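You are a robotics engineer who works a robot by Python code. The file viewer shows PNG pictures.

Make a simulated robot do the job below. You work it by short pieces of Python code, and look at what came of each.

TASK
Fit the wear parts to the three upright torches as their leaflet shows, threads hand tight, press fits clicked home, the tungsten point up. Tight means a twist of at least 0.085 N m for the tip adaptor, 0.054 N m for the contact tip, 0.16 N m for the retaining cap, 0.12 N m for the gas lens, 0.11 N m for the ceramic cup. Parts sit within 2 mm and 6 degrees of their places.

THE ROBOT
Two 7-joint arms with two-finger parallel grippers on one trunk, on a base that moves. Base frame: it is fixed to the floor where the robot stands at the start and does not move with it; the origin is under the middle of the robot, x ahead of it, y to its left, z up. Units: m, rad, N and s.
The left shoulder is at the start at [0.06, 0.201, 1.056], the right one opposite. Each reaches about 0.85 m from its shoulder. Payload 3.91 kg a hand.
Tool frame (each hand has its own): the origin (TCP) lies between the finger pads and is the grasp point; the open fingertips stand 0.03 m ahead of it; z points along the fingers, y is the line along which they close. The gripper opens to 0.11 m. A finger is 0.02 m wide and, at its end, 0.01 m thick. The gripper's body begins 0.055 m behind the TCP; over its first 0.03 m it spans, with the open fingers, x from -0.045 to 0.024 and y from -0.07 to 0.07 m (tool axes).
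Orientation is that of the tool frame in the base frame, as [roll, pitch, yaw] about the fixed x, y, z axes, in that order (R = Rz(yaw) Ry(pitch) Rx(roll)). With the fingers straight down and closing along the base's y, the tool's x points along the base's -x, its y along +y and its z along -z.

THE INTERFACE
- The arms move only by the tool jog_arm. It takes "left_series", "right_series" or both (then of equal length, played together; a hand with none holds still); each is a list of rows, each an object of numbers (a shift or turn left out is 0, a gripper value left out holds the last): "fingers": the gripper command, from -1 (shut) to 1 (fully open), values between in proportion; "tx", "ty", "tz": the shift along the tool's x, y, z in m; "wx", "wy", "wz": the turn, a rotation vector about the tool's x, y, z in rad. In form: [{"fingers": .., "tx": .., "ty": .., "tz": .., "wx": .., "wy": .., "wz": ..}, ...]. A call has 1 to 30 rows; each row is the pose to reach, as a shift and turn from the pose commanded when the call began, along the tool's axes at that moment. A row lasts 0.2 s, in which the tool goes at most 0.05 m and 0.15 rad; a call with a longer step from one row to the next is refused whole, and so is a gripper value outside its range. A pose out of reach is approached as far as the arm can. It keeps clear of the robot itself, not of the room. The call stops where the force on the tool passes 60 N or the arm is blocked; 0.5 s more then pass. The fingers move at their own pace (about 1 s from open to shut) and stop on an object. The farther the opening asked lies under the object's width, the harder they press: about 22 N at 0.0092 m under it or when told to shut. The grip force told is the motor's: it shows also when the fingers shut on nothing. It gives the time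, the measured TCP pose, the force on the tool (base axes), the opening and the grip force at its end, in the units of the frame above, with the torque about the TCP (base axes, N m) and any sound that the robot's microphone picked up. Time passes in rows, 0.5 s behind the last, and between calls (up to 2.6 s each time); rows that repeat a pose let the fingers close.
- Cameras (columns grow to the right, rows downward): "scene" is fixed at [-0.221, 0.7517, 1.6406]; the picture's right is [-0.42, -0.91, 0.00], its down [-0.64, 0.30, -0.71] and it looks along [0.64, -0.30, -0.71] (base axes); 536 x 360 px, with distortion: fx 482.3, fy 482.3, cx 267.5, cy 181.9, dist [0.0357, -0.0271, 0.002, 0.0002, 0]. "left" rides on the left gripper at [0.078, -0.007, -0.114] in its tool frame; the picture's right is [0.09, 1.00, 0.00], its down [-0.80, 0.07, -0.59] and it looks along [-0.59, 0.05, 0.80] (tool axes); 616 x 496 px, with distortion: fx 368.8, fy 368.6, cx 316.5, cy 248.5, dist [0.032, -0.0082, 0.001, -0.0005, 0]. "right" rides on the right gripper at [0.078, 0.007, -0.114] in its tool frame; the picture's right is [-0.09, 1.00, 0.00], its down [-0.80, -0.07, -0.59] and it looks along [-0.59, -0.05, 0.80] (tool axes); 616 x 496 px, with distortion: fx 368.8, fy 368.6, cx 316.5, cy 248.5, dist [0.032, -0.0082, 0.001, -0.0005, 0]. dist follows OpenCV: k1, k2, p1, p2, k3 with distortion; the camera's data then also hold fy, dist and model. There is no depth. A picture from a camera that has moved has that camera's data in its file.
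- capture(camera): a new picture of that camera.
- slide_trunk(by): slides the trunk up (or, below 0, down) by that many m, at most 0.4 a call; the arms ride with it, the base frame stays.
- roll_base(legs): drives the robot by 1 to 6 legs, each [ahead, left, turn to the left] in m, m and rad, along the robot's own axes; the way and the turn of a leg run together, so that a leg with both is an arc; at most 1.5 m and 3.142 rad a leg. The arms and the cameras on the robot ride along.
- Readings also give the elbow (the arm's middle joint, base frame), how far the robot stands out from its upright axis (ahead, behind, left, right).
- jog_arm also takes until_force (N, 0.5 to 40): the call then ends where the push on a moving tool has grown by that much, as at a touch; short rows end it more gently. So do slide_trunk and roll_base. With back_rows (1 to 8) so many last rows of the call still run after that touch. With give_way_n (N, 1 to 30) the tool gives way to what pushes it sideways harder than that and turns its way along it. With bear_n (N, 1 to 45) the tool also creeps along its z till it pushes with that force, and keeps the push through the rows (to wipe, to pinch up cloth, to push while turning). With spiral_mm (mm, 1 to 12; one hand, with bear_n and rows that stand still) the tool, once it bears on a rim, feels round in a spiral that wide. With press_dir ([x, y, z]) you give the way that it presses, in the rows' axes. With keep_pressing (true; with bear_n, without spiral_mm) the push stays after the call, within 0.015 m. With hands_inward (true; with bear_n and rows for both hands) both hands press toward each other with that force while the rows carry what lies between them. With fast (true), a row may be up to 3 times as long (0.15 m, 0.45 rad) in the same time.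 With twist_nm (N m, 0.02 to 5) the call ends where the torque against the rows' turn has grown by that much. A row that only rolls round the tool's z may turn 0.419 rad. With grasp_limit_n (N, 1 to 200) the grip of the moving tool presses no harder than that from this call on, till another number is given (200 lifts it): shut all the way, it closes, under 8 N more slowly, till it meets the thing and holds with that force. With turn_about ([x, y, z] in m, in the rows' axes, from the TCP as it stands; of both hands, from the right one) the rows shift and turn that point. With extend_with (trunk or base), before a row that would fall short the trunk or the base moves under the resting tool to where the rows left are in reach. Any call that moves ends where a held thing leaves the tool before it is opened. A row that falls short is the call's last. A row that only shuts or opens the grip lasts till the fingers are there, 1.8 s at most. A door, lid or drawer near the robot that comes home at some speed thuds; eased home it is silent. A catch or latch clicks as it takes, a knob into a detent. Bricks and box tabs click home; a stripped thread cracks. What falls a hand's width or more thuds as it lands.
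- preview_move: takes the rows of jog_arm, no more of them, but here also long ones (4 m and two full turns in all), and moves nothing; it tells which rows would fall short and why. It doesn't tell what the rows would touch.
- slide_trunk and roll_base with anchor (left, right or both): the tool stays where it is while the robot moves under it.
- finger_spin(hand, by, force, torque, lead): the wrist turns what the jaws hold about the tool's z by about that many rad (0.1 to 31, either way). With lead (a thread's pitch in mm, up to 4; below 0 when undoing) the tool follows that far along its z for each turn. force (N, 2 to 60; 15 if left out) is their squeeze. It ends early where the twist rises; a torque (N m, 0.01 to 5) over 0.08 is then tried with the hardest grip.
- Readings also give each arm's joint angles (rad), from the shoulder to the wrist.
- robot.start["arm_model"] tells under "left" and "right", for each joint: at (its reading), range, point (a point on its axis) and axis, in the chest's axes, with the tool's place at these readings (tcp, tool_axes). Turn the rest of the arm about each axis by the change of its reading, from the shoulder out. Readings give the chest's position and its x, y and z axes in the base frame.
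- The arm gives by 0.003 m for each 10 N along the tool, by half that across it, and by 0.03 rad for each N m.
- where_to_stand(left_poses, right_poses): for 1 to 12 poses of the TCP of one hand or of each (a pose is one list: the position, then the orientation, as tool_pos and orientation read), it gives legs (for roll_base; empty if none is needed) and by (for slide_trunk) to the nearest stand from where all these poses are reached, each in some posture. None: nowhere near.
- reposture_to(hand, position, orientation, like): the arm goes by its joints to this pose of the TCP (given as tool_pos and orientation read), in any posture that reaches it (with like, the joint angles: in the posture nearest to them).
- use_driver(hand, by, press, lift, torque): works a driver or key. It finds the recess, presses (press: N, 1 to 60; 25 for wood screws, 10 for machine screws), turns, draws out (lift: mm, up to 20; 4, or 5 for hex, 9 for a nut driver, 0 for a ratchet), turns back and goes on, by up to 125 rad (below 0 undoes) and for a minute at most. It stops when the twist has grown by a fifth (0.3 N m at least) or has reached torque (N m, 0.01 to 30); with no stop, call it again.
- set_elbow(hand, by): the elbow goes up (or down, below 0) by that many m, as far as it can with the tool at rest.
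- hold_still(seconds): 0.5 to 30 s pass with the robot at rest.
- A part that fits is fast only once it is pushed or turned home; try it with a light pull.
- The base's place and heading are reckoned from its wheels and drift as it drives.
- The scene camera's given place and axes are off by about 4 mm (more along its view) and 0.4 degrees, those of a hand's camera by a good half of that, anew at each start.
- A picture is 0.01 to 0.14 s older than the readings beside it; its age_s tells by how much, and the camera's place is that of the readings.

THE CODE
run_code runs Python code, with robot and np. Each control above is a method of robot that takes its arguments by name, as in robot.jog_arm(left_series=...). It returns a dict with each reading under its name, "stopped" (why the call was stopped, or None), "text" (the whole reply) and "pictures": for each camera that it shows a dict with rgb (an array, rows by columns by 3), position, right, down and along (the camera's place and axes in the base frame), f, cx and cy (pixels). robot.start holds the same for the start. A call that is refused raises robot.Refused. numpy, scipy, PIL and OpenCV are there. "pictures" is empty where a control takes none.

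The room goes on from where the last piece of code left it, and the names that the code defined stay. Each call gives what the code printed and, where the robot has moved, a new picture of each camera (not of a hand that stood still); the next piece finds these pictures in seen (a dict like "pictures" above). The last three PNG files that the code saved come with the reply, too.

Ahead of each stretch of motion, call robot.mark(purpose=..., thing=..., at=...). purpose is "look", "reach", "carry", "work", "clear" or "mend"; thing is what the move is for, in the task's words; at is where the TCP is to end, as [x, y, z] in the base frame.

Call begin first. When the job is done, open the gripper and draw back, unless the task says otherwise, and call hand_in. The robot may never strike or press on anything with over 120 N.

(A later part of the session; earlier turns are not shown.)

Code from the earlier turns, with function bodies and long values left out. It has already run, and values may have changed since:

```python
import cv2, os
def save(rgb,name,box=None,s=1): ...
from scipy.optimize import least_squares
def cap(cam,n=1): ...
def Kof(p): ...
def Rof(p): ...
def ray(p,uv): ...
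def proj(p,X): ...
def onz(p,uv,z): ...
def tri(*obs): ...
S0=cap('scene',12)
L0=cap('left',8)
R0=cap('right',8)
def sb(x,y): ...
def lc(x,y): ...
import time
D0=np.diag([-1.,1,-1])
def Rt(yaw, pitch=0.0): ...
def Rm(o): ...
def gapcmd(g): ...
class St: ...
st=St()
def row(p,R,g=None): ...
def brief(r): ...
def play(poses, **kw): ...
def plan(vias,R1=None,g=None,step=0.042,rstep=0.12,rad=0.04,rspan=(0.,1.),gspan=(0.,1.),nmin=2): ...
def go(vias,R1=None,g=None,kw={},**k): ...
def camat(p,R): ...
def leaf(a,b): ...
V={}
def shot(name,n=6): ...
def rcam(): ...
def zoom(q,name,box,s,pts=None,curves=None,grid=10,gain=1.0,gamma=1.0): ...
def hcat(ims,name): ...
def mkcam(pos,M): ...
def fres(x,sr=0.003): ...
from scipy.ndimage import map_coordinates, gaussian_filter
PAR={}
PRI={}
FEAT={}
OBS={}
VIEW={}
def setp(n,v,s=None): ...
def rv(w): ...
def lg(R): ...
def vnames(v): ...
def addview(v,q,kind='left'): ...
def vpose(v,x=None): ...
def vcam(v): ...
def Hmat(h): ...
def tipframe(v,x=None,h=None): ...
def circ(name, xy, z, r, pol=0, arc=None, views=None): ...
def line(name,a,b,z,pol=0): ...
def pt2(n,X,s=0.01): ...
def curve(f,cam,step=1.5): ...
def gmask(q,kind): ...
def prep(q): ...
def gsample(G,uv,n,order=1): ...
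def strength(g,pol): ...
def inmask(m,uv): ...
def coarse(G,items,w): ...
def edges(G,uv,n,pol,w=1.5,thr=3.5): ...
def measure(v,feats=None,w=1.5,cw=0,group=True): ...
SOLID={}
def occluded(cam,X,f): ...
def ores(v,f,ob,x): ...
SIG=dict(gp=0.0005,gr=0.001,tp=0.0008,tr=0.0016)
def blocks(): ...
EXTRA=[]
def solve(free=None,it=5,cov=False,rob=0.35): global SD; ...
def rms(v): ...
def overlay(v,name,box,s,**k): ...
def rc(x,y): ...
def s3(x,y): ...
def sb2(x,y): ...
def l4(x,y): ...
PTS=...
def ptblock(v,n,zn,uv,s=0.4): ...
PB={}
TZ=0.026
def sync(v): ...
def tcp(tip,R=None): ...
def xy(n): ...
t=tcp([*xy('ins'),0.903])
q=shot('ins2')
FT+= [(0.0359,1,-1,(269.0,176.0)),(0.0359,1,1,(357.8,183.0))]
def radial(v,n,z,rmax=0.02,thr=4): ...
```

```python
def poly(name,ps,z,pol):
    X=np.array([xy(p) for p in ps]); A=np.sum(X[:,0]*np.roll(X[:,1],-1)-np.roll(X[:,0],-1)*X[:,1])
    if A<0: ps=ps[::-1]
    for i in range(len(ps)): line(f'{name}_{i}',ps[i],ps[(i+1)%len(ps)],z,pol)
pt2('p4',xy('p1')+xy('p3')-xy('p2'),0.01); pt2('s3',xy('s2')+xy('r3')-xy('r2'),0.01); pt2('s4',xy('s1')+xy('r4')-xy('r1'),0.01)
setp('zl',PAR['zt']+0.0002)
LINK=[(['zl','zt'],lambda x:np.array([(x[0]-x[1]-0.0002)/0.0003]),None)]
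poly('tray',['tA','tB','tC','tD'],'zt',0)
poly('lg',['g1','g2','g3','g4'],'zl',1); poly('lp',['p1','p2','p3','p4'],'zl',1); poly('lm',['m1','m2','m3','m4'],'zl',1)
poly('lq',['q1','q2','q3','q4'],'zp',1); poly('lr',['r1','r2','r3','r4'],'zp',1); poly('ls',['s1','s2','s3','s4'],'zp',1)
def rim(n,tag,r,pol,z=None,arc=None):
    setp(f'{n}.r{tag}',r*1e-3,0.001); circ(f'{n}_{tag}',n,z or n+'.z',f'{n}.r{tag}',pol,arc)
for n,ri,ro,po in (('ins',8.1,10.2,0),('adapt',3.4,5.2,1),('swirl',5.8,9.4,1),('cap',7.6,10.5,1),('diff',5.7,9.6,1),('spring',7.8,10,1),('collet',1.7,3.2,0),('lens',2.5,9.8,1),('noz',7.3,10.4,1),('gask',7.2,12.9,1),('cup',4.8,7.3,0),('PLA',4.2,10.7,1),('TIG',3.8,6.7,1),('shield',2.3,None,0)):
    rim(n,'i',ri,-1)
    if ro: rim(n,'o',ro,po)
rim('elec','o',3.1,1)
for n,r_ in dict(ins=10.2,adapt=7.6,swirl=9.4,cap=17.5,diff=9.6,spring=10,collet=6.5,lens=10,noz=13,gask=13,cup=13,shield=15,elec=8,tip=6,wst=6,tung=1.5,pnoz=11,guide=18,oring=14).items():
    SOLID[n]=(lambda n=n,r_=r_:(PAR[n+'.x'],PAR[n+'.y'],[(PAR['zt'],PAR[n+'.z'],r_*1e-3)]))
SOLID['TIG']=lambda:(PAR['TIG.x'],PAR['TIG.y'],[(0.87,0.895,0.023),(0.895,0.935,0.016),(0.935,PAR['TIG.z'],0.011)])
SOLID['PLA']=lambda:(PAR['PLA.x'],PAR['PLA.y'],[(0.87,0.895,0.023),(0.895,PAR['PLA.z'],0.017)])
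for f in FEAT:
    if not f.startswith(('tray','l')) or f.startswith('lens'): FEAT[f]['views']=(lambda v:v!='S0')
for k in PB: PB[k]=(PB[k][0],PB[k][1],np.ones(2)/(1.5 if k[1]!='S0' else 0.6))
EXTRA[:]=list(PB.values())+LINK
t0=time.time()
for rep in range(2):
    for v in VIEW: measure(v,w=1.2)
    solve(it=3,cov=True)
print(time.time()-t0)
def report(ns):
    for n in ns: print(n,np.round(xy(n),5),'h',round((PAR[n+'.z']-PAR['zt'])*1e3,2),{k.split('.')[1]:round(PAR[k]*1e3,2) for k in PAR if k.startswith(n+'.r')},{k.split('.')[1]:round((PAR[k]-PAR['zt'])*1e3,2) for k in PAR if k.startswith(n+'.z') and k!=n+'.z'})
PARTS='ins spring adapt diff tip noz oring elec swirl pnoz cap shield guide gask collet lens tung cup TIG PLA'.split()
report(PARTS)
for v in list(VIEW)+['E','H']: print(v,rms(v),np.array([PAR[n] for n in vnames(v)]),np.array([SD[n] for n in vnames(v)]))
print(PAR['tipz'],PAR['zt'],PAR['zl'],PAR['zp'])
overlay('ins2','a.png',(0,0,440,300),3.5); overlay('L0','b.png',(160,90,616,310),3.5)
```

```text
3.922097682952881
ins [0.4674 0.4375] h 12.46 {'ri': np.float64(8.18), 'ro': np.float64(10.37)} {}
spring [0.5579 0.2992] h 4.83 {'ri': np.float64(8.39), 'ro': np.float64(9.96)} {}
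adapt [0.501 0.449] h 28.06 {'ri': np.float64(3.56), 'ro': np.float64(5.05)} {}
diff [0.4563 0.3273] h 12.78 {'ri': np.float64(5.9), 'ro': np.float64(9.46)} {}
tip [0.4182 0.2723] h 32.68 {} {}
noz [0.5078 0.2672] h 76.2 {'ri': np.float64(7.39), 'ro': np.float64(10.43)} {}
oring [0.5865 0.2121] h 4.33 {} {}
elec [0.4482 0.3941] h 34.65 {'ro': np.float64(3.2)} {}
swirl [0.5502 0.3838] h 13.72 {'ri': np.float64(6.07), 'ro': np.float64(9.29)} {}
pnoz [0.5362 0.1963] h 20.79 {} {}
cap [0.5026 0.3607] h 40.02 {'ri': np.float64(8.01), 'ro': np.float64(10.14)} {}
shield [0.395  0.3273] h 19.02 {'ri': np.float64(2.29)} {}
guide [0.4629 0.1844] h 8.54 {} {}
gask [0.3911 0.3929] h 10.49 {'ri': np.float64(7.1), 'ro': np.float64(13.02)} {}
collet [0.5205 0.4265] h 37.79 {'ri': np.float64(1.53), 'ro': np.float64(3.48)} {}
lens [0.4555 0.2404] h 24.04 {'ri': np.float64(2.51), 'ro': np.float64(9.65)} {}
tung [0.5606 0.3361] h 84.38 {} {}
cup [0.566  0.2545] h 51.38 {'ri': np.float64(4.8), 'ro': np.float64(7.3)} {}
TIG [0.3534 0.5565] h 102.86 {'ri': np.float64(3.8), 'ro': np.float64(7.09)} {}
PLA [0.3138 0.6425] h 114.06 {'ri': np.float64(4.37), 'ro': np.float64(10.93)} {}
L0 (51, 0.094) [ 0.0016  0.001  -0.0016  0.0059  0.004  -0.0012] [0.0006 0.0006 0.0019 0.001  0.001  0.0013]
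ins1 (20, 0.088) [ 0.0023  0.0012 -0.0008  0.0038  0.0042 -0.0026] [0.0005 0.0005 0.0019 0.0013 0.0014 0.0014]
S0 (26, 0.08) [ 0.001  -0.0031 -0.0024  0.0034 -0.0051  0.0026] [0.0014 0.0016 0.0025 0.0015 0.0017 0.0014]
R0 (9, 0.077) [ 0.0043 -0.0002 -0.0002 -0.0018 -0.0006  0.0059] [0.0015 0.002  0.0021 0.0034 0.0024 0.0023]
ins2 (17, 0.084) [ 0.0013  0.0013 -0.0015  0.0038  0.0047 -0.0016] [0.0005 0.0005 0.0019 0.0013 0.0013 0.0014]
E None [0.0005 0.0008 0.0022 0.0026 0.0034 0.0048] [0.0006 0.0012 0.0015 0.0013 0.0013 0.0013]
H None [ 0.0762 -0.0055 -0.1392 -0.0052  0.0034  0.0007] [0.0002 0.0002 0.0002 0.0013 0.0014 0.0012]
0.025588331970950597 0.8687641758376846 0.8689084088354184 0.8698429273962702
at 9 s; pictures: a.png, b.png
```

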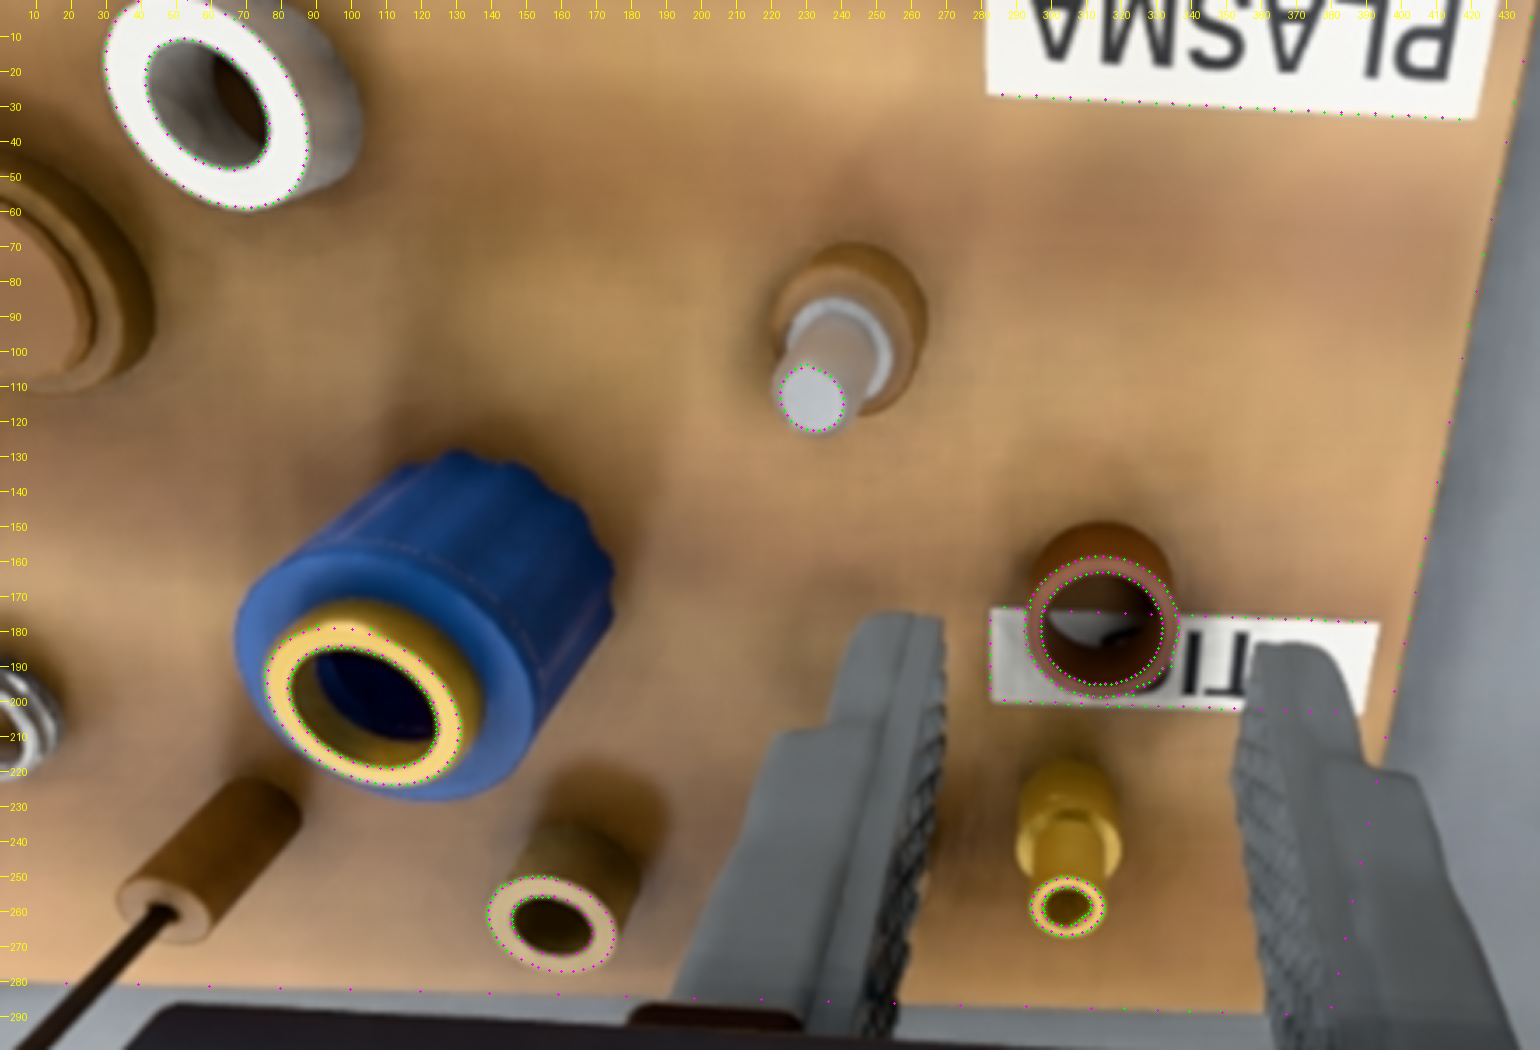

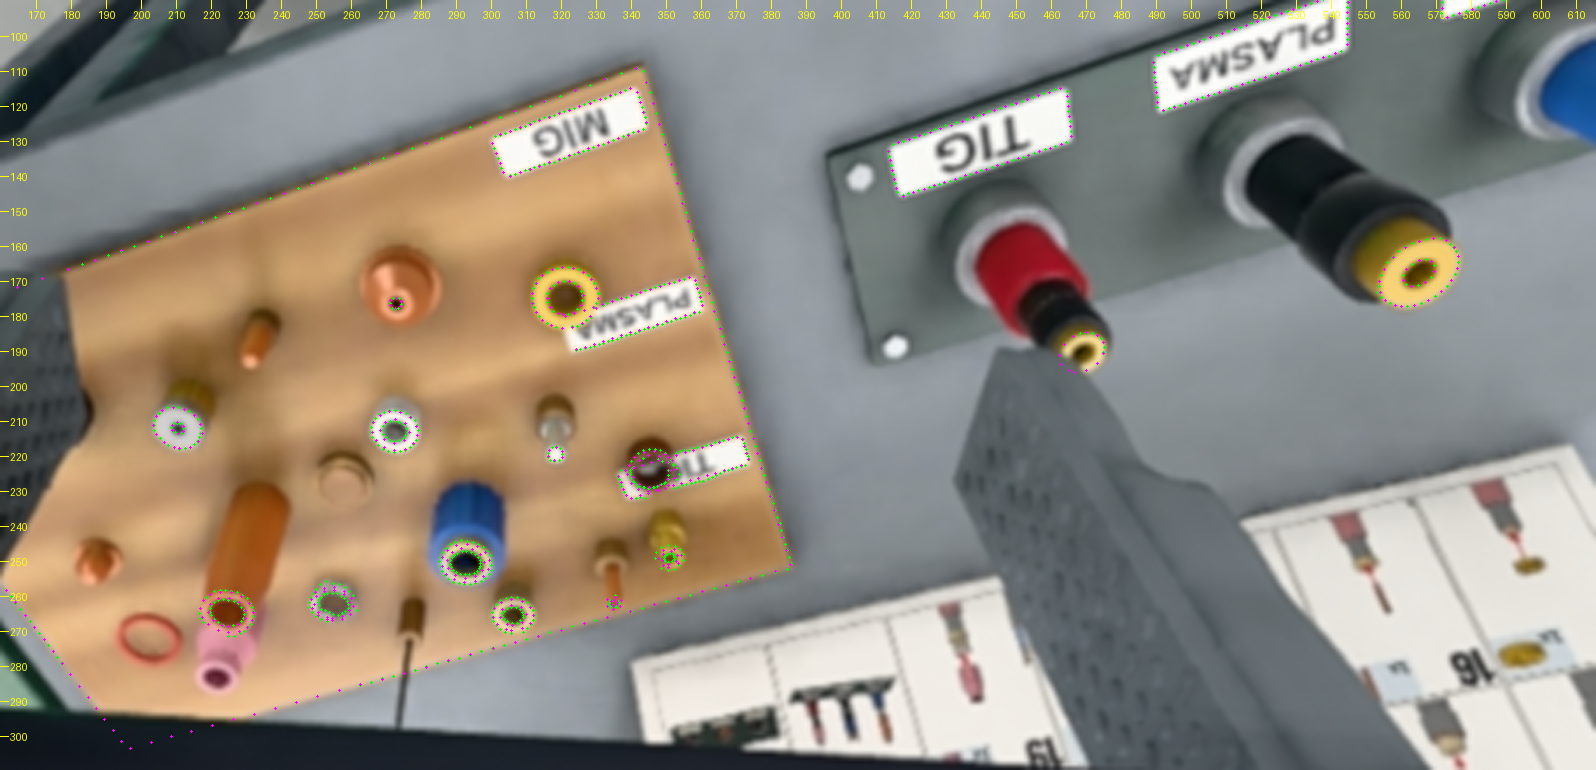

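```python
def hold(n,g=None): return [(st.p.copy(),st.R,g)]*n
def grasp(tip,g,R=None,step=0.014,**kw):
    t=tcp(tip,R); ps=plan([t],R,None,step=step,nmin=3)
    ps+= [(t,ps[-1][1],None),(t,ps[-1][1],g)]
    return play(ps,**kw)
def look(name,cw=3,full=False,n=6,hide=None,feats=None):
    q=shot(name,n)
    if hide is not None: q['hide']=hide
    addview(name,q); own=set(vnames(name)); fr=lambda n:n in own
    solve(fr,it=2)
    measure(name,feats,cw=cw,w=1.3); solve(fr,it=3,rob=0.6); measure(name,feats,w=1.0)
    solve(None if full else fr,it=2)
    p,R=sync(name); print(name,'fit',rms(name),'tip',np.round(p,5),'tilt',np.round(R[:2,2]*1e3,1),'off',np.round(st.off*1e3,2),'dR',np.round(st.dR*1e3,1)); return q
def drop(n):
    for f in FEAT:
        if f.split('_')[0]==n: FEAT[f]['on']=False
    SOLID.pop(n,None)
print(sync('ins2'),st.off)
tip=[*xy('ins'),PAR['zt']+0.0035]
robot.mark(purpose='reach',thing='insulator',at=tcp(tip).tolist())
r=grasp(tip,0.0125)
drop('ins'); q=look('ins3',cw=4)
overlay('ins3','a.png',(140,0,500,300),4)
```

```text
(array([0.4674, 0.4361, 0.9016]), array([[-0.9275, -0.3738, -0.0029],
       [-0.3738,  0.9275,  0.0047],
       [ 0.0009,  0.0054, -1.    ]])) [-0.0001 -0.003   0.0001]
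t 10.9 pos [0.4659 0.4391 0.8994] d(mm) [-1.6 -1.4  1.3] dR(mrad) [ 0.5  5.6 -1.4] F [0.5, 0.2, -0.6] T [0.01, -0.03, 0.03] gap 0.0197 grip 17.5 stop None
   > left joints allow a turn about the tool's z of: [3.491, -3.84]
ins3 fit (8, 0.091) tip [0.4665 0.4389 0.8734] tilt [-5.4  2.3] off [-0.98 -1.61  1.29] dR [ 2.3  5.4 -1.4]
at 11 s; pictures: scene, left, a.png
```

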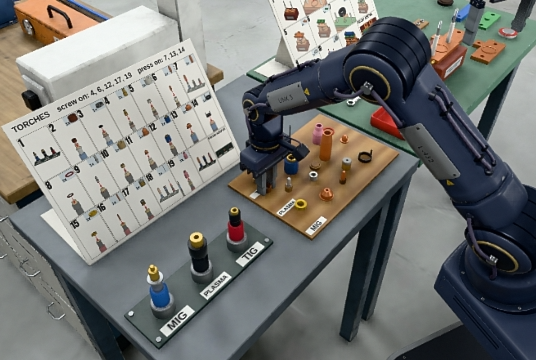

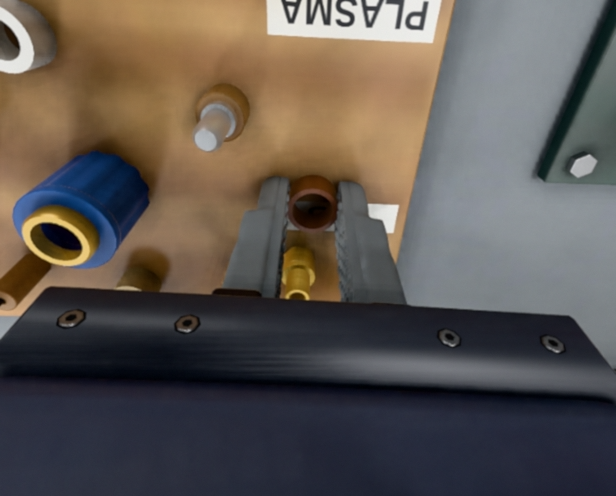

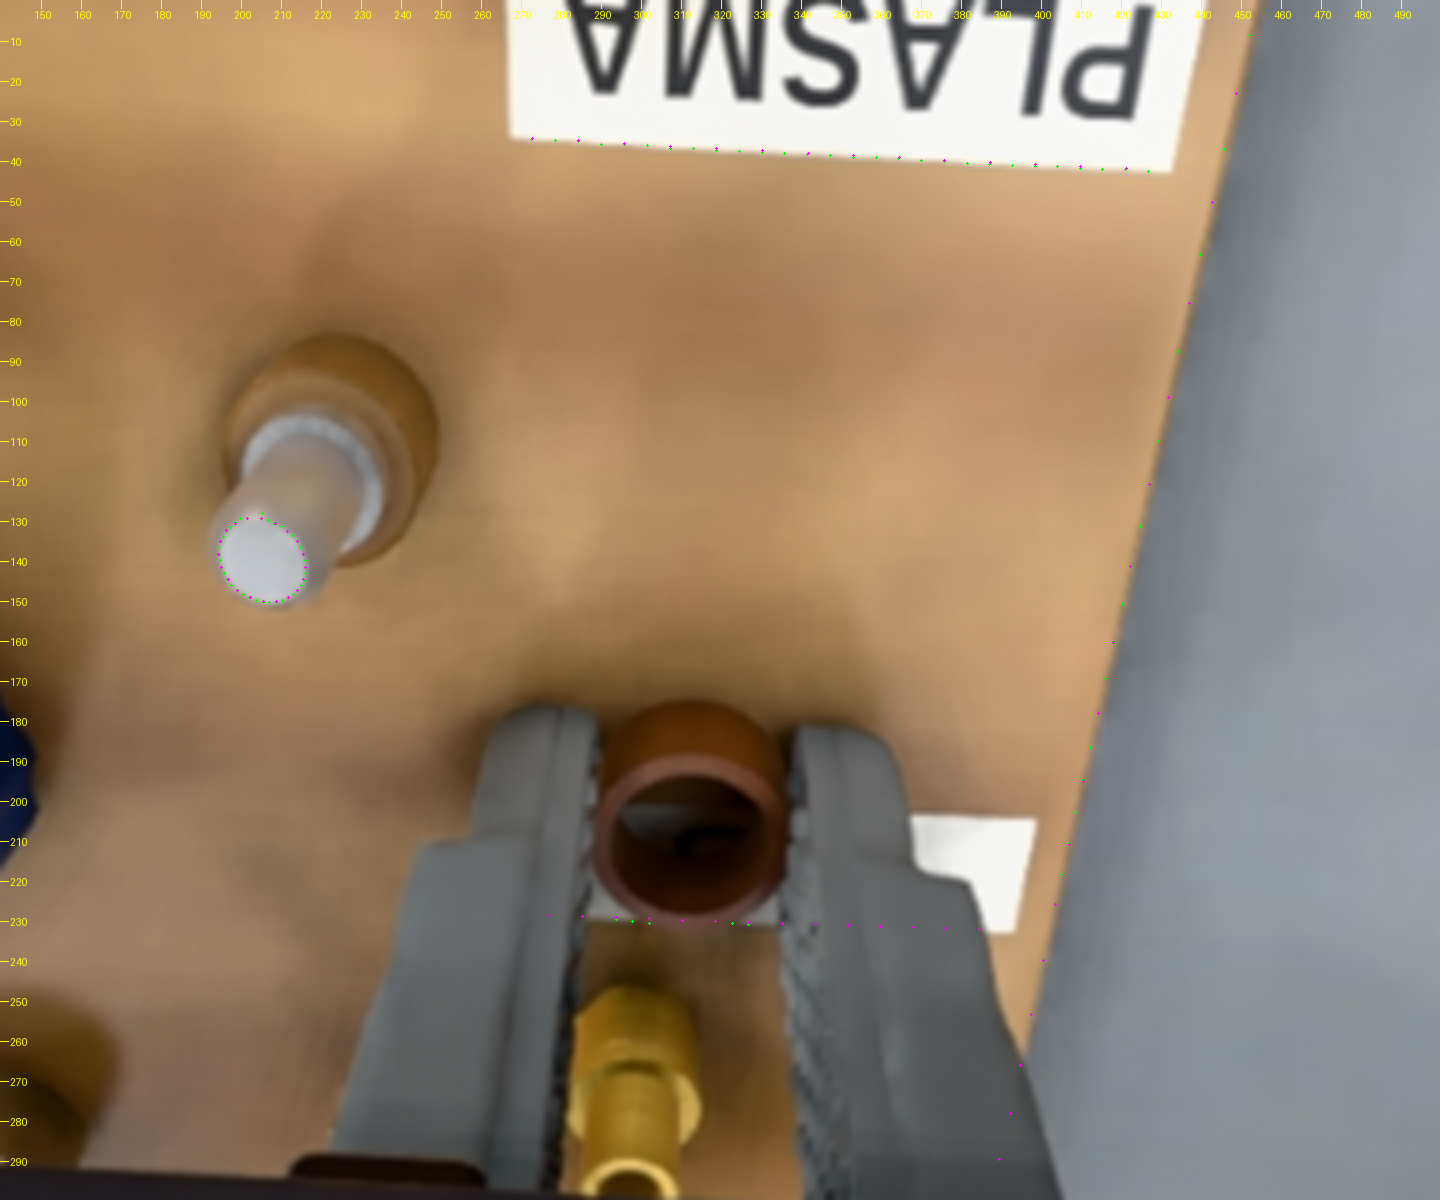

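```python
solve(it=3,cov=True)
def handcam(q):
    # camera in the upright hand frame: origin between the fingertips, x ahead (away from the camera), y left, z up
    h=np.array([PAR[n] for n in vnames('H')]); c=dict(q); c['position']=D0@h[:3]; c['right'],c['down'],c['along']=Hmat(h)@D0.T; return c
def ring(c,r,n=48,arc=None,o=None):
    a=np.arange(n)*2*np.pi/n; N=np.stack([np.cos(a),np.sin(a),0*a],1)
    if arc is not None:
        d=(o-c)[:2]; ang=np.degrees(np.abs((a-np.arctan2(d[1],d[0])+np.pi)%(2*np.pi)-np.pi)); N=N[(ang>=arc[0])&(ang<=arc[1])]
    return c+r*N,N
def fitc(cam,c0,circles,cw=3,freer=True,w=1.0,freez=False,quiet=False,mask=None):
    # circles: (dz, r, pol, arc) about one upright axis; arc in degrees from the side that faces the camera
    G=prep(cam); c=np.array(c0,float); rs=np.array([k[1] for k in circles]); o=cam['position']; M=Rof(cam)
    def items():
        out=[]
        for (dz,_,pol,arc),r_ in zip(circles,rs):
            X,N=ring(c+[0,0,dz],r_,int(np.clip(r_*1e3*8,20,72)),arc,o); uv=proj(cam,X); tt=proj(cam,X+1e-4*np.cross([0,0,1],N))-uv; nn=proj(cam,X+1e-4*N)-uv
            n2=np.stack([tt[:,1],-tt[:,0]],1); n2/=np.linalg.norm(n2,axis=1)[:,None]; n2*=np.sign((n2*nn).sum(1))[:,None]
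            ok=np.ones(len(uv),bool) if mask is None else inmask(mask,uv)
            out.append((uv[ok],n2[ok],pol))
        return out
    if cw: c=onz(cam,proj(cam,c)[0]+coarse(G,items(),cw),c[2])
    for rep in range(3):
        E=[edges(G,uv,n,pol,w if rep else 1.3*w,thr=2.0) for uv,n,pol in items()]
        Dn=[np.c_[cv2.undistortPoints(e[:,None].astype(float),Kof(cam),np.array(cam['dist'],float))[:,0],np.ones(len(e))]@M if len(e) else np.zeros((0,3)) for e,b in E]
        def res(x):
            out=[]
            for k,d in enumerate(Dn):
                t=(x[2]+circles[k][0]-o[2])/d[:,2]; X=o[:2]+t[:,None]*d[:,:2]; out.append((np.linalg.norm(X-x[:2],axis=1)-x[3+k])*np.clip(E[k][1]/10,.4,1)/1e-4)
            return np.concatenate(out)
        def full(x):
            r=res(x); r=np.sign(r)*np.sqrt(2*1.5**2*np.log1p(.5*(r/1.5)**2))
            return np.r_[r,(x[3:]-[k[1] for k in circles])/(2e-4 if freer else 1e-6),(x[2]-c0[2])/(2e-3 if freez else 1e-7)]
        s=least_squares(full,np.r_[c,rs],x_scale=1e-3,diff_step=None); c=s.x[:3]; rs=s.x[3:]
    if not quiet: print('  circle at',np.round(c*1e3,2),'r',np.round(rs*1e3,2),'n',[len(d) for d in Dn],'med mm',round(float(np.median(np.abs(res(s.x))))*.1,3))
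    cam['dbg']=[np.concatenate([e for e,b in E]),np.concatenate([i[0] for i in items()])]
    return c,rs
p,R=sync('ins3'); report(['ins']); print('tip over tray',p[2]-PAR['zt'],st.off)
hc=handcam(V['ins3']); zb=PAR['zt']-p[2]
c,rs=fitc(hc,[0,0,zb+0.0125],[(0,0.0082,-1,None),(0,0.0103,1,(0,70)),(-0.0125,0.0103,-1,(0,50))])
zoom(hc,'a.png',(270,160,360,250),10,curves=hc['dbg'],gamma=.7)
u=xy('PLA')-xy('TIG'); print(np.linalg.norm(u),np.degrees(np.arctan2(u[1],u[0]))-90)
pt2('MIG',xy('PLA')+u,0.003); print(xy('MIG'))
cs=vcam('S0'); print([(z,np.round(proj(cs,[*xy('MIG'),z])[0],1)) for z in (0.96,0.97,0.98,0.99,1.0)],sb2(252,457),sb2(258,480),sb2(270,520))
```

```text
ins [0.4671 0.4375] h 12.43 {'ri': np.float64(8.17), 'ro': np.float64(10.36)} {}
tip over tray 0.004481605163055624 [-0.0012 -0.0016  0.0015]
  circle at [1.09 0.35 8.02] r [ 8.32 10.48 10.65] n [59, 26, 20] med mm 0.032
0.09458223760271518 24.66939485783527
[0.2743 0.7283]
[(0.96, array([155.6, 279.7])), (0.97, array([154.6, 276.2])), (0.98, array([153.6, 272.7])), (0.99, array([152.5, 269. ])), (1.0, array([151.5, 265.4]))] (151.58333333333334, 265.75) (152.58333333333334, 269.5833333333333) (154.58333333333334, 276.25)
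at 11 s; pictures: a.png
```

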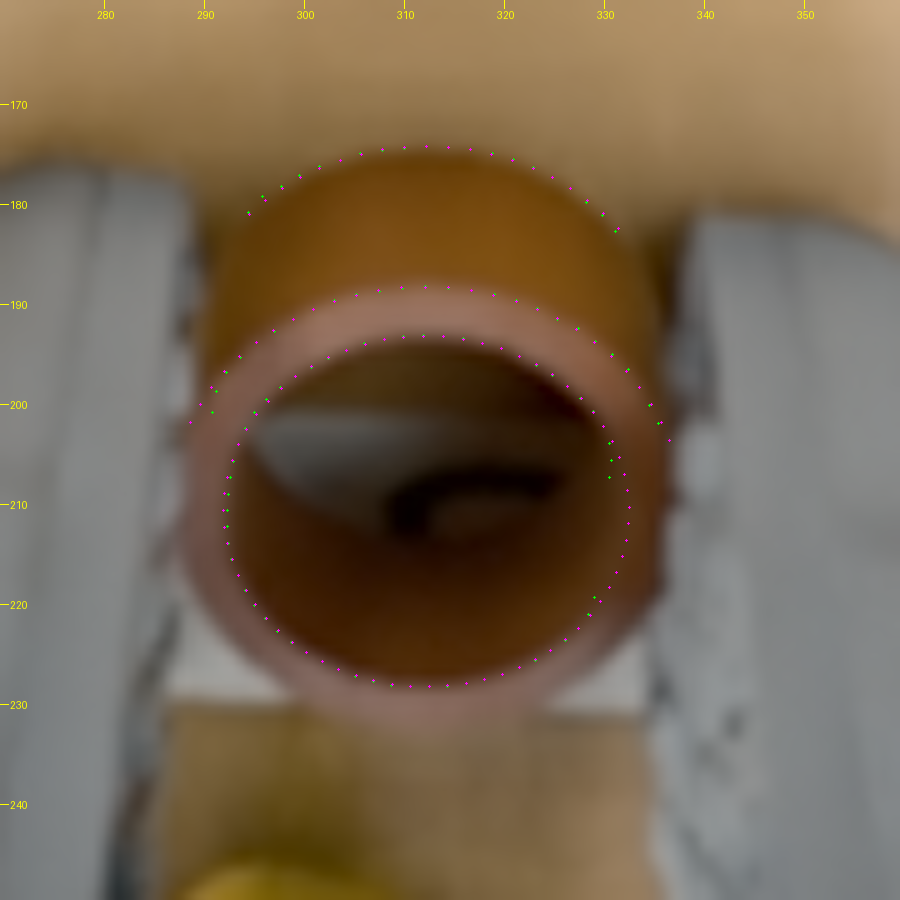

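```python
cam=vcam('ins3')
for n,uv in dict(g1=(398.7,204.5),g2=(393,232.8),p2=(432.3,42.6),p3=(267,34.2)).items(): print(n,proj(cam,[*xy(n),PAR['zl']]),uv)
for v in ('ins1','ins2','ins3'):
    W=VIEW[v]; print(v,W['p0'],vpose(v)[0],np.round(W['R0']@np.array([PAR[n] for n in vnames(v)[:3]])*1e3,2),np.round(W['R0']@np.array([PAR[n] for n in vnames(v)[3:]])*1e3,2),[round(SD[n]*1e3,2) for n in vnames(v)])
    print({f:round(float(np.mean(ores(v,f,ob,np.array([PAR[n] for n in vnames(v)+FEAT[f]['p']])))),2) for (vv,f),ob in OBS.items() if vv==v})
print({f:round(PAR[f+'.b'],2) for f in FEAT if abs(PAR[f+'.b'])>0.08})
for v in ('ins1','ins2'):
    fitc(vcam(v),[*xy('ins'),PAR['ins.z']],[(0,0.0082,-1,None),(0,0.0103,1,(0,70)),(-0.0125,0.0103,-1,(0,50))])
overlay('ins3','a.png',(0,0,616,300),2.6)
```

```text
g1 [[398.5321 204.5345]] (398.7, 204.5)
g2 [[392.8734 232.2612]] (393, 232.8)
p2 [[432.695   42.3616]] (432.3, 42.6)
p3 [[266.7765  33.8356]] (267, 34.2)
ins1 [0.3959 0.397  1.1063] [0.398  0.3984 1.1057] [0.25 1.66 2.01] [2.36 2.18 5.06] [np.float64(0.46), np.float64(0.45), np.float64(1.85), np.float64(1.25), np.float64(1.28), np.float64(1.3)]
{'tray_1': 0.04, 'tray_2': 0.05, 'lg_0': 0.02, 'lg_1': -0.04, 'lg_2': -0.04, 'lg_3': 0.02, 'lp_1': -0.0, 'ins_i': -0.0, 'ins_o': 0.09, 'adapt_i': -0.1, 'adapt_o': -0.01, 'cap_i': 0.02, 'cap_o': 0.02, 'diff_i': 0.03, 'diff_o': -0.01, 'spring_i': 0.01, 'spring_o': -0.07, 'collet_i': -0.04, 'collet_o': 0.46, 'elec_o': 0.04}
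ins2 [0.3978 0.4006 1.0423] [0.3989 0.402  1.041 ] [0.74 0.52 1.97] [2.73 2.97 4.34] [np.float64(0.43), np.float64(0.42), np.float64(1.85), np.float64(1.19), np.float64(1.21), np.float64(1.29)]
{'tray_1': -0.08, 'tray_2': -0.02, 'lg_0': -0.04, 'lg_1': -0.03, 'lg_3': -0.03, 'lp_1': 0.01, 'ins_i': 0.03, 'ins_o': 0.0, 'adapt_i': 0.09, 'adapt_o': -0.04, 'swirl_i': 0.05, 'swirl_o': -0.02, 'cap_i': 0.01, 'cap_o': -0.0, 'diff_i': 0.04, 'diff_o': 0.01, 'elec_o': 0.06}
ins3 [0.3971 0.403  1.0148] [0.3984 0.4052 1.0131] [1.37 0.71 2.62] [2.46 3.44 5.37] [np.float64(0.43), np.float64(0.41), np.float64(1.86), np.float64(1.21), np.float64(1.26), np.float64(1.3)]
{'tray_2': -0.03, 'lg_1': 0.27, 'lp_1': -0.03, 'cap_i': 0.03, 'cap_o': -0.05, 'diff_i': 0.0, 'diff_o': -0.01, 'elec_o': 0.04}
{'lg_0': np.float64(0.12), 'lg_1': np.float64(0.37), 'lg_2': np.float64(0.15), 'lg_3': np.float64(0.25), 'lp_1': np.float64(0.38), 'lp_2': np.float64(0.2), 'lp_3': np.float64(0.08), 'lm_0': np.float64(0.09), 'lm_1': np.float64(0.09), 'lm_2': np.float64(0.09), 'lm_3': np.float64(0.1), 'lq_3': np.float64(0.12), 'adapt_i': np.float64(-0.48), 'adapt_o': np.float64(0.41), 'swirl_i': np.float64(-0.47), 'swirl_o': np.float64(0.34), 'cap_i': np.float64(-0.63), 'cap_o': np.float64(0.48), 'diff_i': np.float64(-0.52), 'diff_o': np.float64(0.34), 'spring_i': np.float64(-0.49), 'spring_o': np.float64(0.26), 'collet_i': np.float64(0.22), 'collet_o': np.float64(-0.26), 'noz_i': np.float64(-0.19), 'noz_o': np.float64(0.17)}
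  circle at [467.15 437.49 881.58] r [ 8.2  10.42 10.46] n [64, 28, 20] med mm 0.04
  circle at [467.16 437.55 881.58] r [ 8.23 10.41 10.48] n [65, 28, 20] med mm 0.032
at 11 s; pictures: a.png
```

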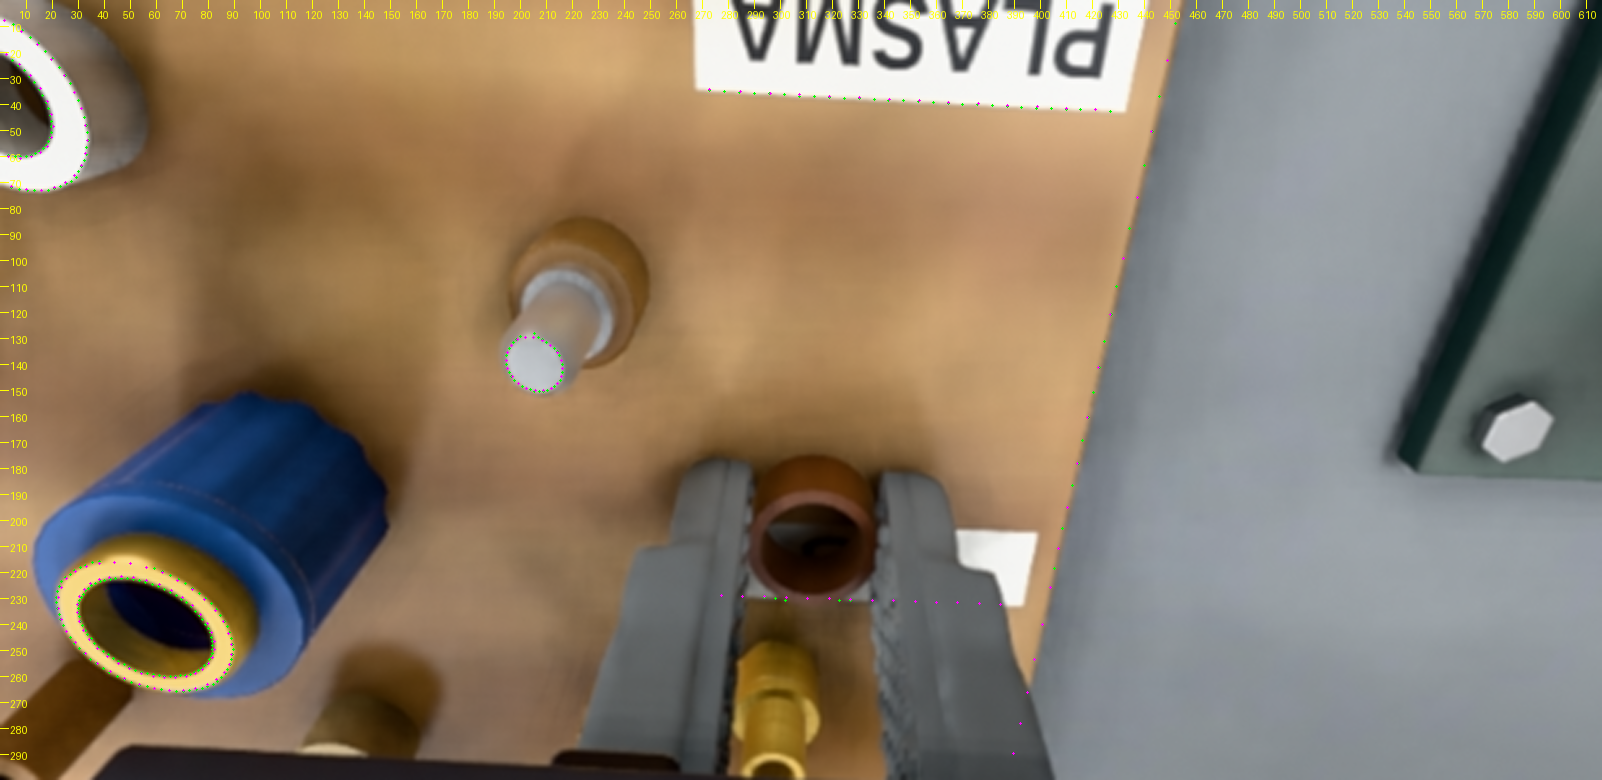

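```python
def prep(q):
    if 'G2' not in q:
        a=q['f32'] if 'f32' in q else q['rgb'].astype(np.float32); a=a[:320 if a.shape[0]>400 else 999]; a=(a/255)**2.2
        Y=a@np.array([.299,.587,.114],np.float32); ch=np.stack([Y,0.5*(a[...,0]-Y),0.5*(a[...,2]-Y)],-1)
        N=np.repeat(((gaussian_filter(Y,1.5)+0.003)**-0.545*255/2.2)[...,None],3,-1)
        q['G2']=np.stack([gaussian_filter(ch,(.7,.7,0),order=(0,1,0)),gaussian_filter(ch,(.7,.7,0),order=(1,0,0)),N],0).astype(np.float16); q.pop('G',None)
    return q['G2'].astype(np.float32)
def gsample(G,uv,n,order=1,at=None):
    co=[uv[...,1],uv[...,0]]; at=uv if at is None else at
    nm=map_coordinates(G[2,...,0],[at[...,1],at[...,0]],order=1,mode='nearest')
    return np.stack([map_coordinates(G[0,...,c],co,order=order,mode='nearest',prefilter=False)*n[...,0]+map_coordinates(G[1,...,c],co,order=order,mode='nearest',prefilter=False)*n[...,1] for c in range(3)],-1)*nm[...,None]
def edges(G,uv,n,pol,w=1.5,thr=3.5):
    if len(uv)==0: return np.zeros((0,2)),np.zeros(0)
    s=np.arange(-w-.6,w+.61,.2); g=strength(gsample(G,uv[:,None]+s[None,:,None]*n[:,None],n[:,None],3,at=uv[:,None]),pol)
    pk=(g[:,1:-1]>=g[:,:-2])&(g[:,1:-1]>g[:,2:]); sc=np.where(pk,g[:,1:-1]*np.exp(-.5*(s[1:-1]/w)**2),0); i=np.argmax(sc,1)+1; j=np.arange(len(uv))
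    a,b,c=g[j,i-1],g[j,i],g[j,i+1]; ok=(sc.max(1)>0)&(b>thr); t=s[i]+.2*.5*(a-c)/np.minimum(a-2*b+c,-1e-6)
    return (uv+t[:,None]*n)[ok],b[ok]
def remeasure(vs=None,w=1.0):
    for v in vs or VIEW:
        fs=[f for (vv,f) in OBS if vv==v]
        if fs: measure(v,fs,w=w)
remeasure(); SIG['gp']=0.0007; SIG['gr']=0.0012
for f in FEAT: PRI[f+'.b']=(0,0.25)
solve(it=4); print({f:round(float(PAR[f+'.b']),2) for f in FEAT if abs(PAR[f+'.b'])>0.1}); report(['ins','cap','diff','adapt','swirl'])
p,R=sync('ins3'); print(p[2]-PAR['zt'])
for v in ('ins1','ins2'): fitc(vcam(v),[*xy('ins'),PAR['ins.z']],[(0,0.0082,-1,None),(0,0.0103,1,(0,70)),(-0.0125,0.0103,-1,(0,50))])
c,rs=fitc(handcam(V['ins3']),[0,0,PAR['ins.z']-p[2]],[(0,0.0082,-1,None),(0,0.0103,1,(0,70)),(-0.0125,0.0103,-1,(0,50))])
robot.mark(purpose='carry',thing='insulator',at=tcp([*xy('MIG'),0.975]).tolist())
r=go([tcp([0.466,0.439,1.0]),tcp([0.335,0.645,1.05])],rad=0.09)
q=look('c1',cw=4,full=True)
c,rs=fitc(handcam(q),c,[(0,0.0082,-1,None),(0,0.0103,1,(0,70)),(-0.0125,0.0103,0,(0,50))])
overlay('c1','a.png',(0,0,616,300),2.6)
```

```text
{'tray_2': 0.11, 'tray_3': -0.1, 'lg_1': 0.53, 'lg_2': 0.12, 'lg_3': 0.23, 'lp_1': 0.36, 'lp_2': 0.3, 'lp_3': 0.18, 'lm_1': 0.16, 'lm_3': 0.18, 'lq_1': 0.15, 'lq_3': 0.14, 'ins_i': 0.37, 'adapt_i': -0.8, 'adapt_o': 0.76, 'swirl_i': -0.63, 'swirl_o': 0.36, 'cap_i': -0.61, 'cap_o': 0.57, 'diff_i': -0.42, 'diff_o': 0.32, 'spring_i': -0.83, 'spring_o': 0.66, 'collet_i': 0.26, 'collet_o': -0.48, 'noz_i': -0.34, 'noz_o': 0.43}
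ins [0.4672 0.4376] h 12.29 {'ri': np.float64(8.18), 'ro': np.float64(10.39)} {}
cap [0.5022 0.3608] h 40.07 {'ri': np.float64(8.18), 'ro': np.float64(9.98)} {}
diff [0.456  0.3275] h 13.0 {'ri': np.float64(5.96), 'ro': np.float64(9.36)} {}
adapt [0.5007 0.449 ] h 28.2 {'ri': np.float64(3.91), 'ro': np.float64(4.77)} {}
swirl [0.5503 0.3839] h 13.43 {'ri': np.float64(6.53), 'ro': np.float64(9.32)} {}
0.004540192027962742
  circle at [467.23 437.59 881.33] r [ 8.37 10.37 10.59] n [51, 28, 20] med mm 0.032
  circle at [467.26 437.62 881.33] r [ 8.37 10.36 10.61] n [66, 28, 20] med mm 0.025
  circle at [1.23 0.39 7.75] r [ 8.47 10.44 10.76] n [59, 27, 18] med mm 0.035
t 13.5 pos [0.3338 0.6451 1.075 ] d(mm) [-2.3 -1.5  0.5] dR(mrad) [-2.   3.5 -0.4] F [-1.0, 0.6, 0.2] T [-0.01, 0.03, -0.02] gap 0.0197 grip 17.5 stop None
   > left joints allow a turn about the tool's z of: [2.618, -3.84]
c1 fit (24, 0.082) tip [0.3342 0.6453 1.0494] tilt [-3.4 -2.4] off [-1.92 -1.26  0.84] dR [-2.4  3.4 -1.5]
  circle at [1.3  0.34 7.75] r [ 8.42 10.49 10.73] n [43, 28, 20] med mm 0.038
at 13 s; pictures: scene, left, a.png
```

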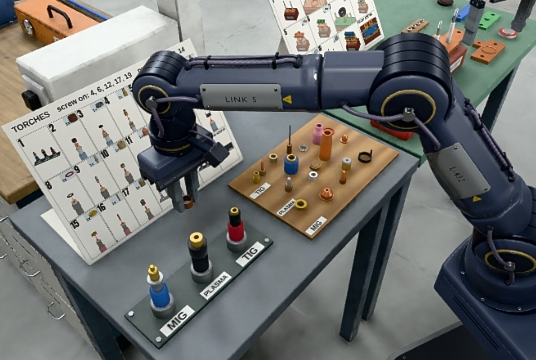

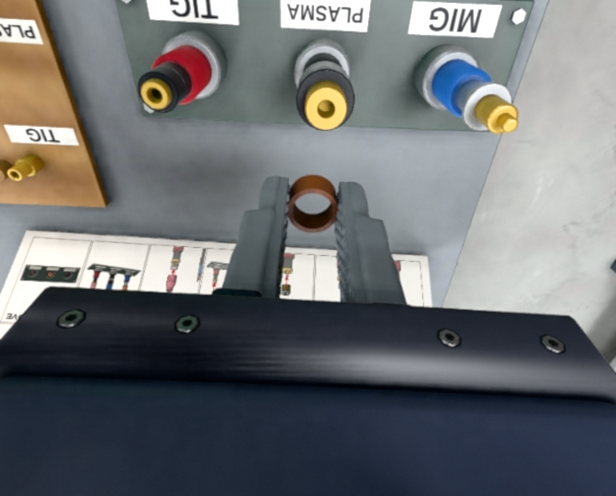

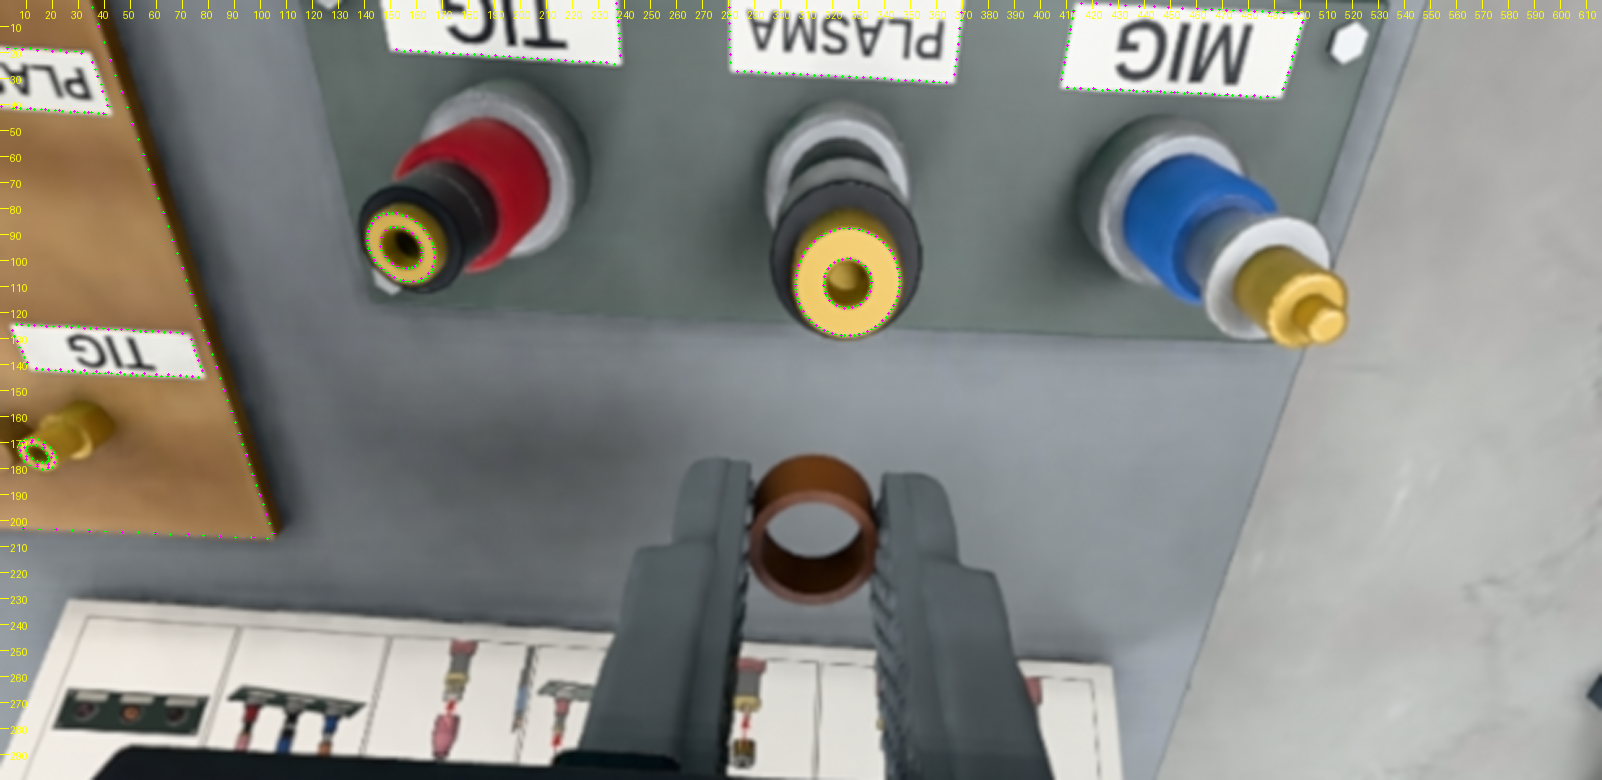

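```python
def prep(q):
    if 'G3' not in q:
        a=q['f32'] if 'f32' in q else q['rgb'].astype(np.float32); a=a[:320 if a.shape[0]>400 else 999]
        Y=a@np.array([.299,.587,.114],np.float32); ch=np.stack([Y,0.5*(a[...,0]-Y),0.5*(a[...,2]-Y)],-1)
        q['G3']=np.stack([gaussian_filter(ch,(.6,.6,0),order=(0,1,0)),gaussian_filter(ch,(.6,.6,0),order=(1,0,0))],0).astype(np.float16); q.pop('G2',None)
    return q['G3'].astype(np.float32)
def gsample(G,uv,n,order=1,at=None):
    co=[uv[...,1],uv[...,0]]
    return np.stack([map_coordinates(G[0,...,c],co,order=order,mode='nearest',prefilter=False)*n[...,0]+map_coordinates(G[1,...,c],co,order=order,mode='nearest',prefilter=False)*n[...,1] for c in range(3)],-1)
remeasure(); solve(it=4); print({f:round(float(PAR[f+'.b']),2) for f in FEAT if abs(PAR[f+'.b'])>0.1}); report(['ins','cap','diff','adapt','swirl','TIG','PLA'])
u=xy('PLA')-xy('TIG'); print(np.linalg.norm(u),np.degrees(np.arctan2(u[1],u[0]))-90, xy('PLA')+u)
cam=vcam('c1')
print(tri((cam,(510,124.5)),(vcam('S0'),sb2(252,457))))
hcat([zoom(cam,None,(405,35,530,145),8)],'a.png')
hcat([zoom(cam,None,(130,25,235,120),7),zoom(cam,None,(285,30,365,140),7)],'b.png')
```

```text
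{'tray_0': 0.12, 'tray_3': -0.18, 'lg_0': 0.16, 'lg_1': 0.59, 'lg_2': 0.18, 'lg_3': 0.2, 'lp_1': 0.41, 'lp_2': 0.52, 'lp_3': 0.32, 'lm_1': 0.15, 'lm_2': 0.15, 'lm_3': 0.18, 'lq_1': 0.29, 'lq_3': 0.2, 'lr_1': 0.12, 'ls_1': 0.33, 'ls_3': 0.34, 'ins_i': 0.1, 'ins_o': -0.14, 'adapt_i': -0.82, 'adapt_o': 0.74, 'swirl_i': -0.68, 'swirl_o': 0.38, 'cap_i': -0.85, 'cap_o': 0.6, 'diff_i': -0.57, 'diff_o': 0.37, 'spring_i': -0.87, 'spring_o': 0.63, 'collet_i': 0.29, 'collet_o': -0.66, 'noz_i': -0.41, 'noz_o': 0.39, 'PLA_i': -0.5, 'TIG_o': 0.16}
ins [0.467  0.4376] h 13.13 {'ri': np.float64(8.16), 'ro': np.float64(10.41)} {}
cap [0.5022 0.3608] h 40.67 {'ri': np.float64(8.12), 'ro': np.float64(10.07)} {}
diff [0.4558 0.3275] h 13.61 {'ri': np.float64(5.92), 'ro': np.float64(9.43)} {}
adapt [0.5008 0.4491] h 28.48 {'ri': np.float64(3.78), 'ro': np.float64(4.84)} {}
swirl [0.5501 0.3839] h 14.11 {'ri': np.float64(6.28), 'ro': np.float64(9.34)} {}
TIG [0.3537 0.5568] h 103.14 {'ri': np.float64(4.1), 'ro': np.float64(6.97)} {}
PLA [0.3142 0.6434] h 113.67 {'ri': np.float64(5.03), 'ro': np.float64(10.95)} {}
0.0951735287468439 24.488582846211074 [0.2748 0.73  ]
(array([0.275 , 0.729 , 0.9977]), [5.903901828542502e-06, 5.903901828401187e-06])
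at 13 s; pictures: a.png, b.png
```

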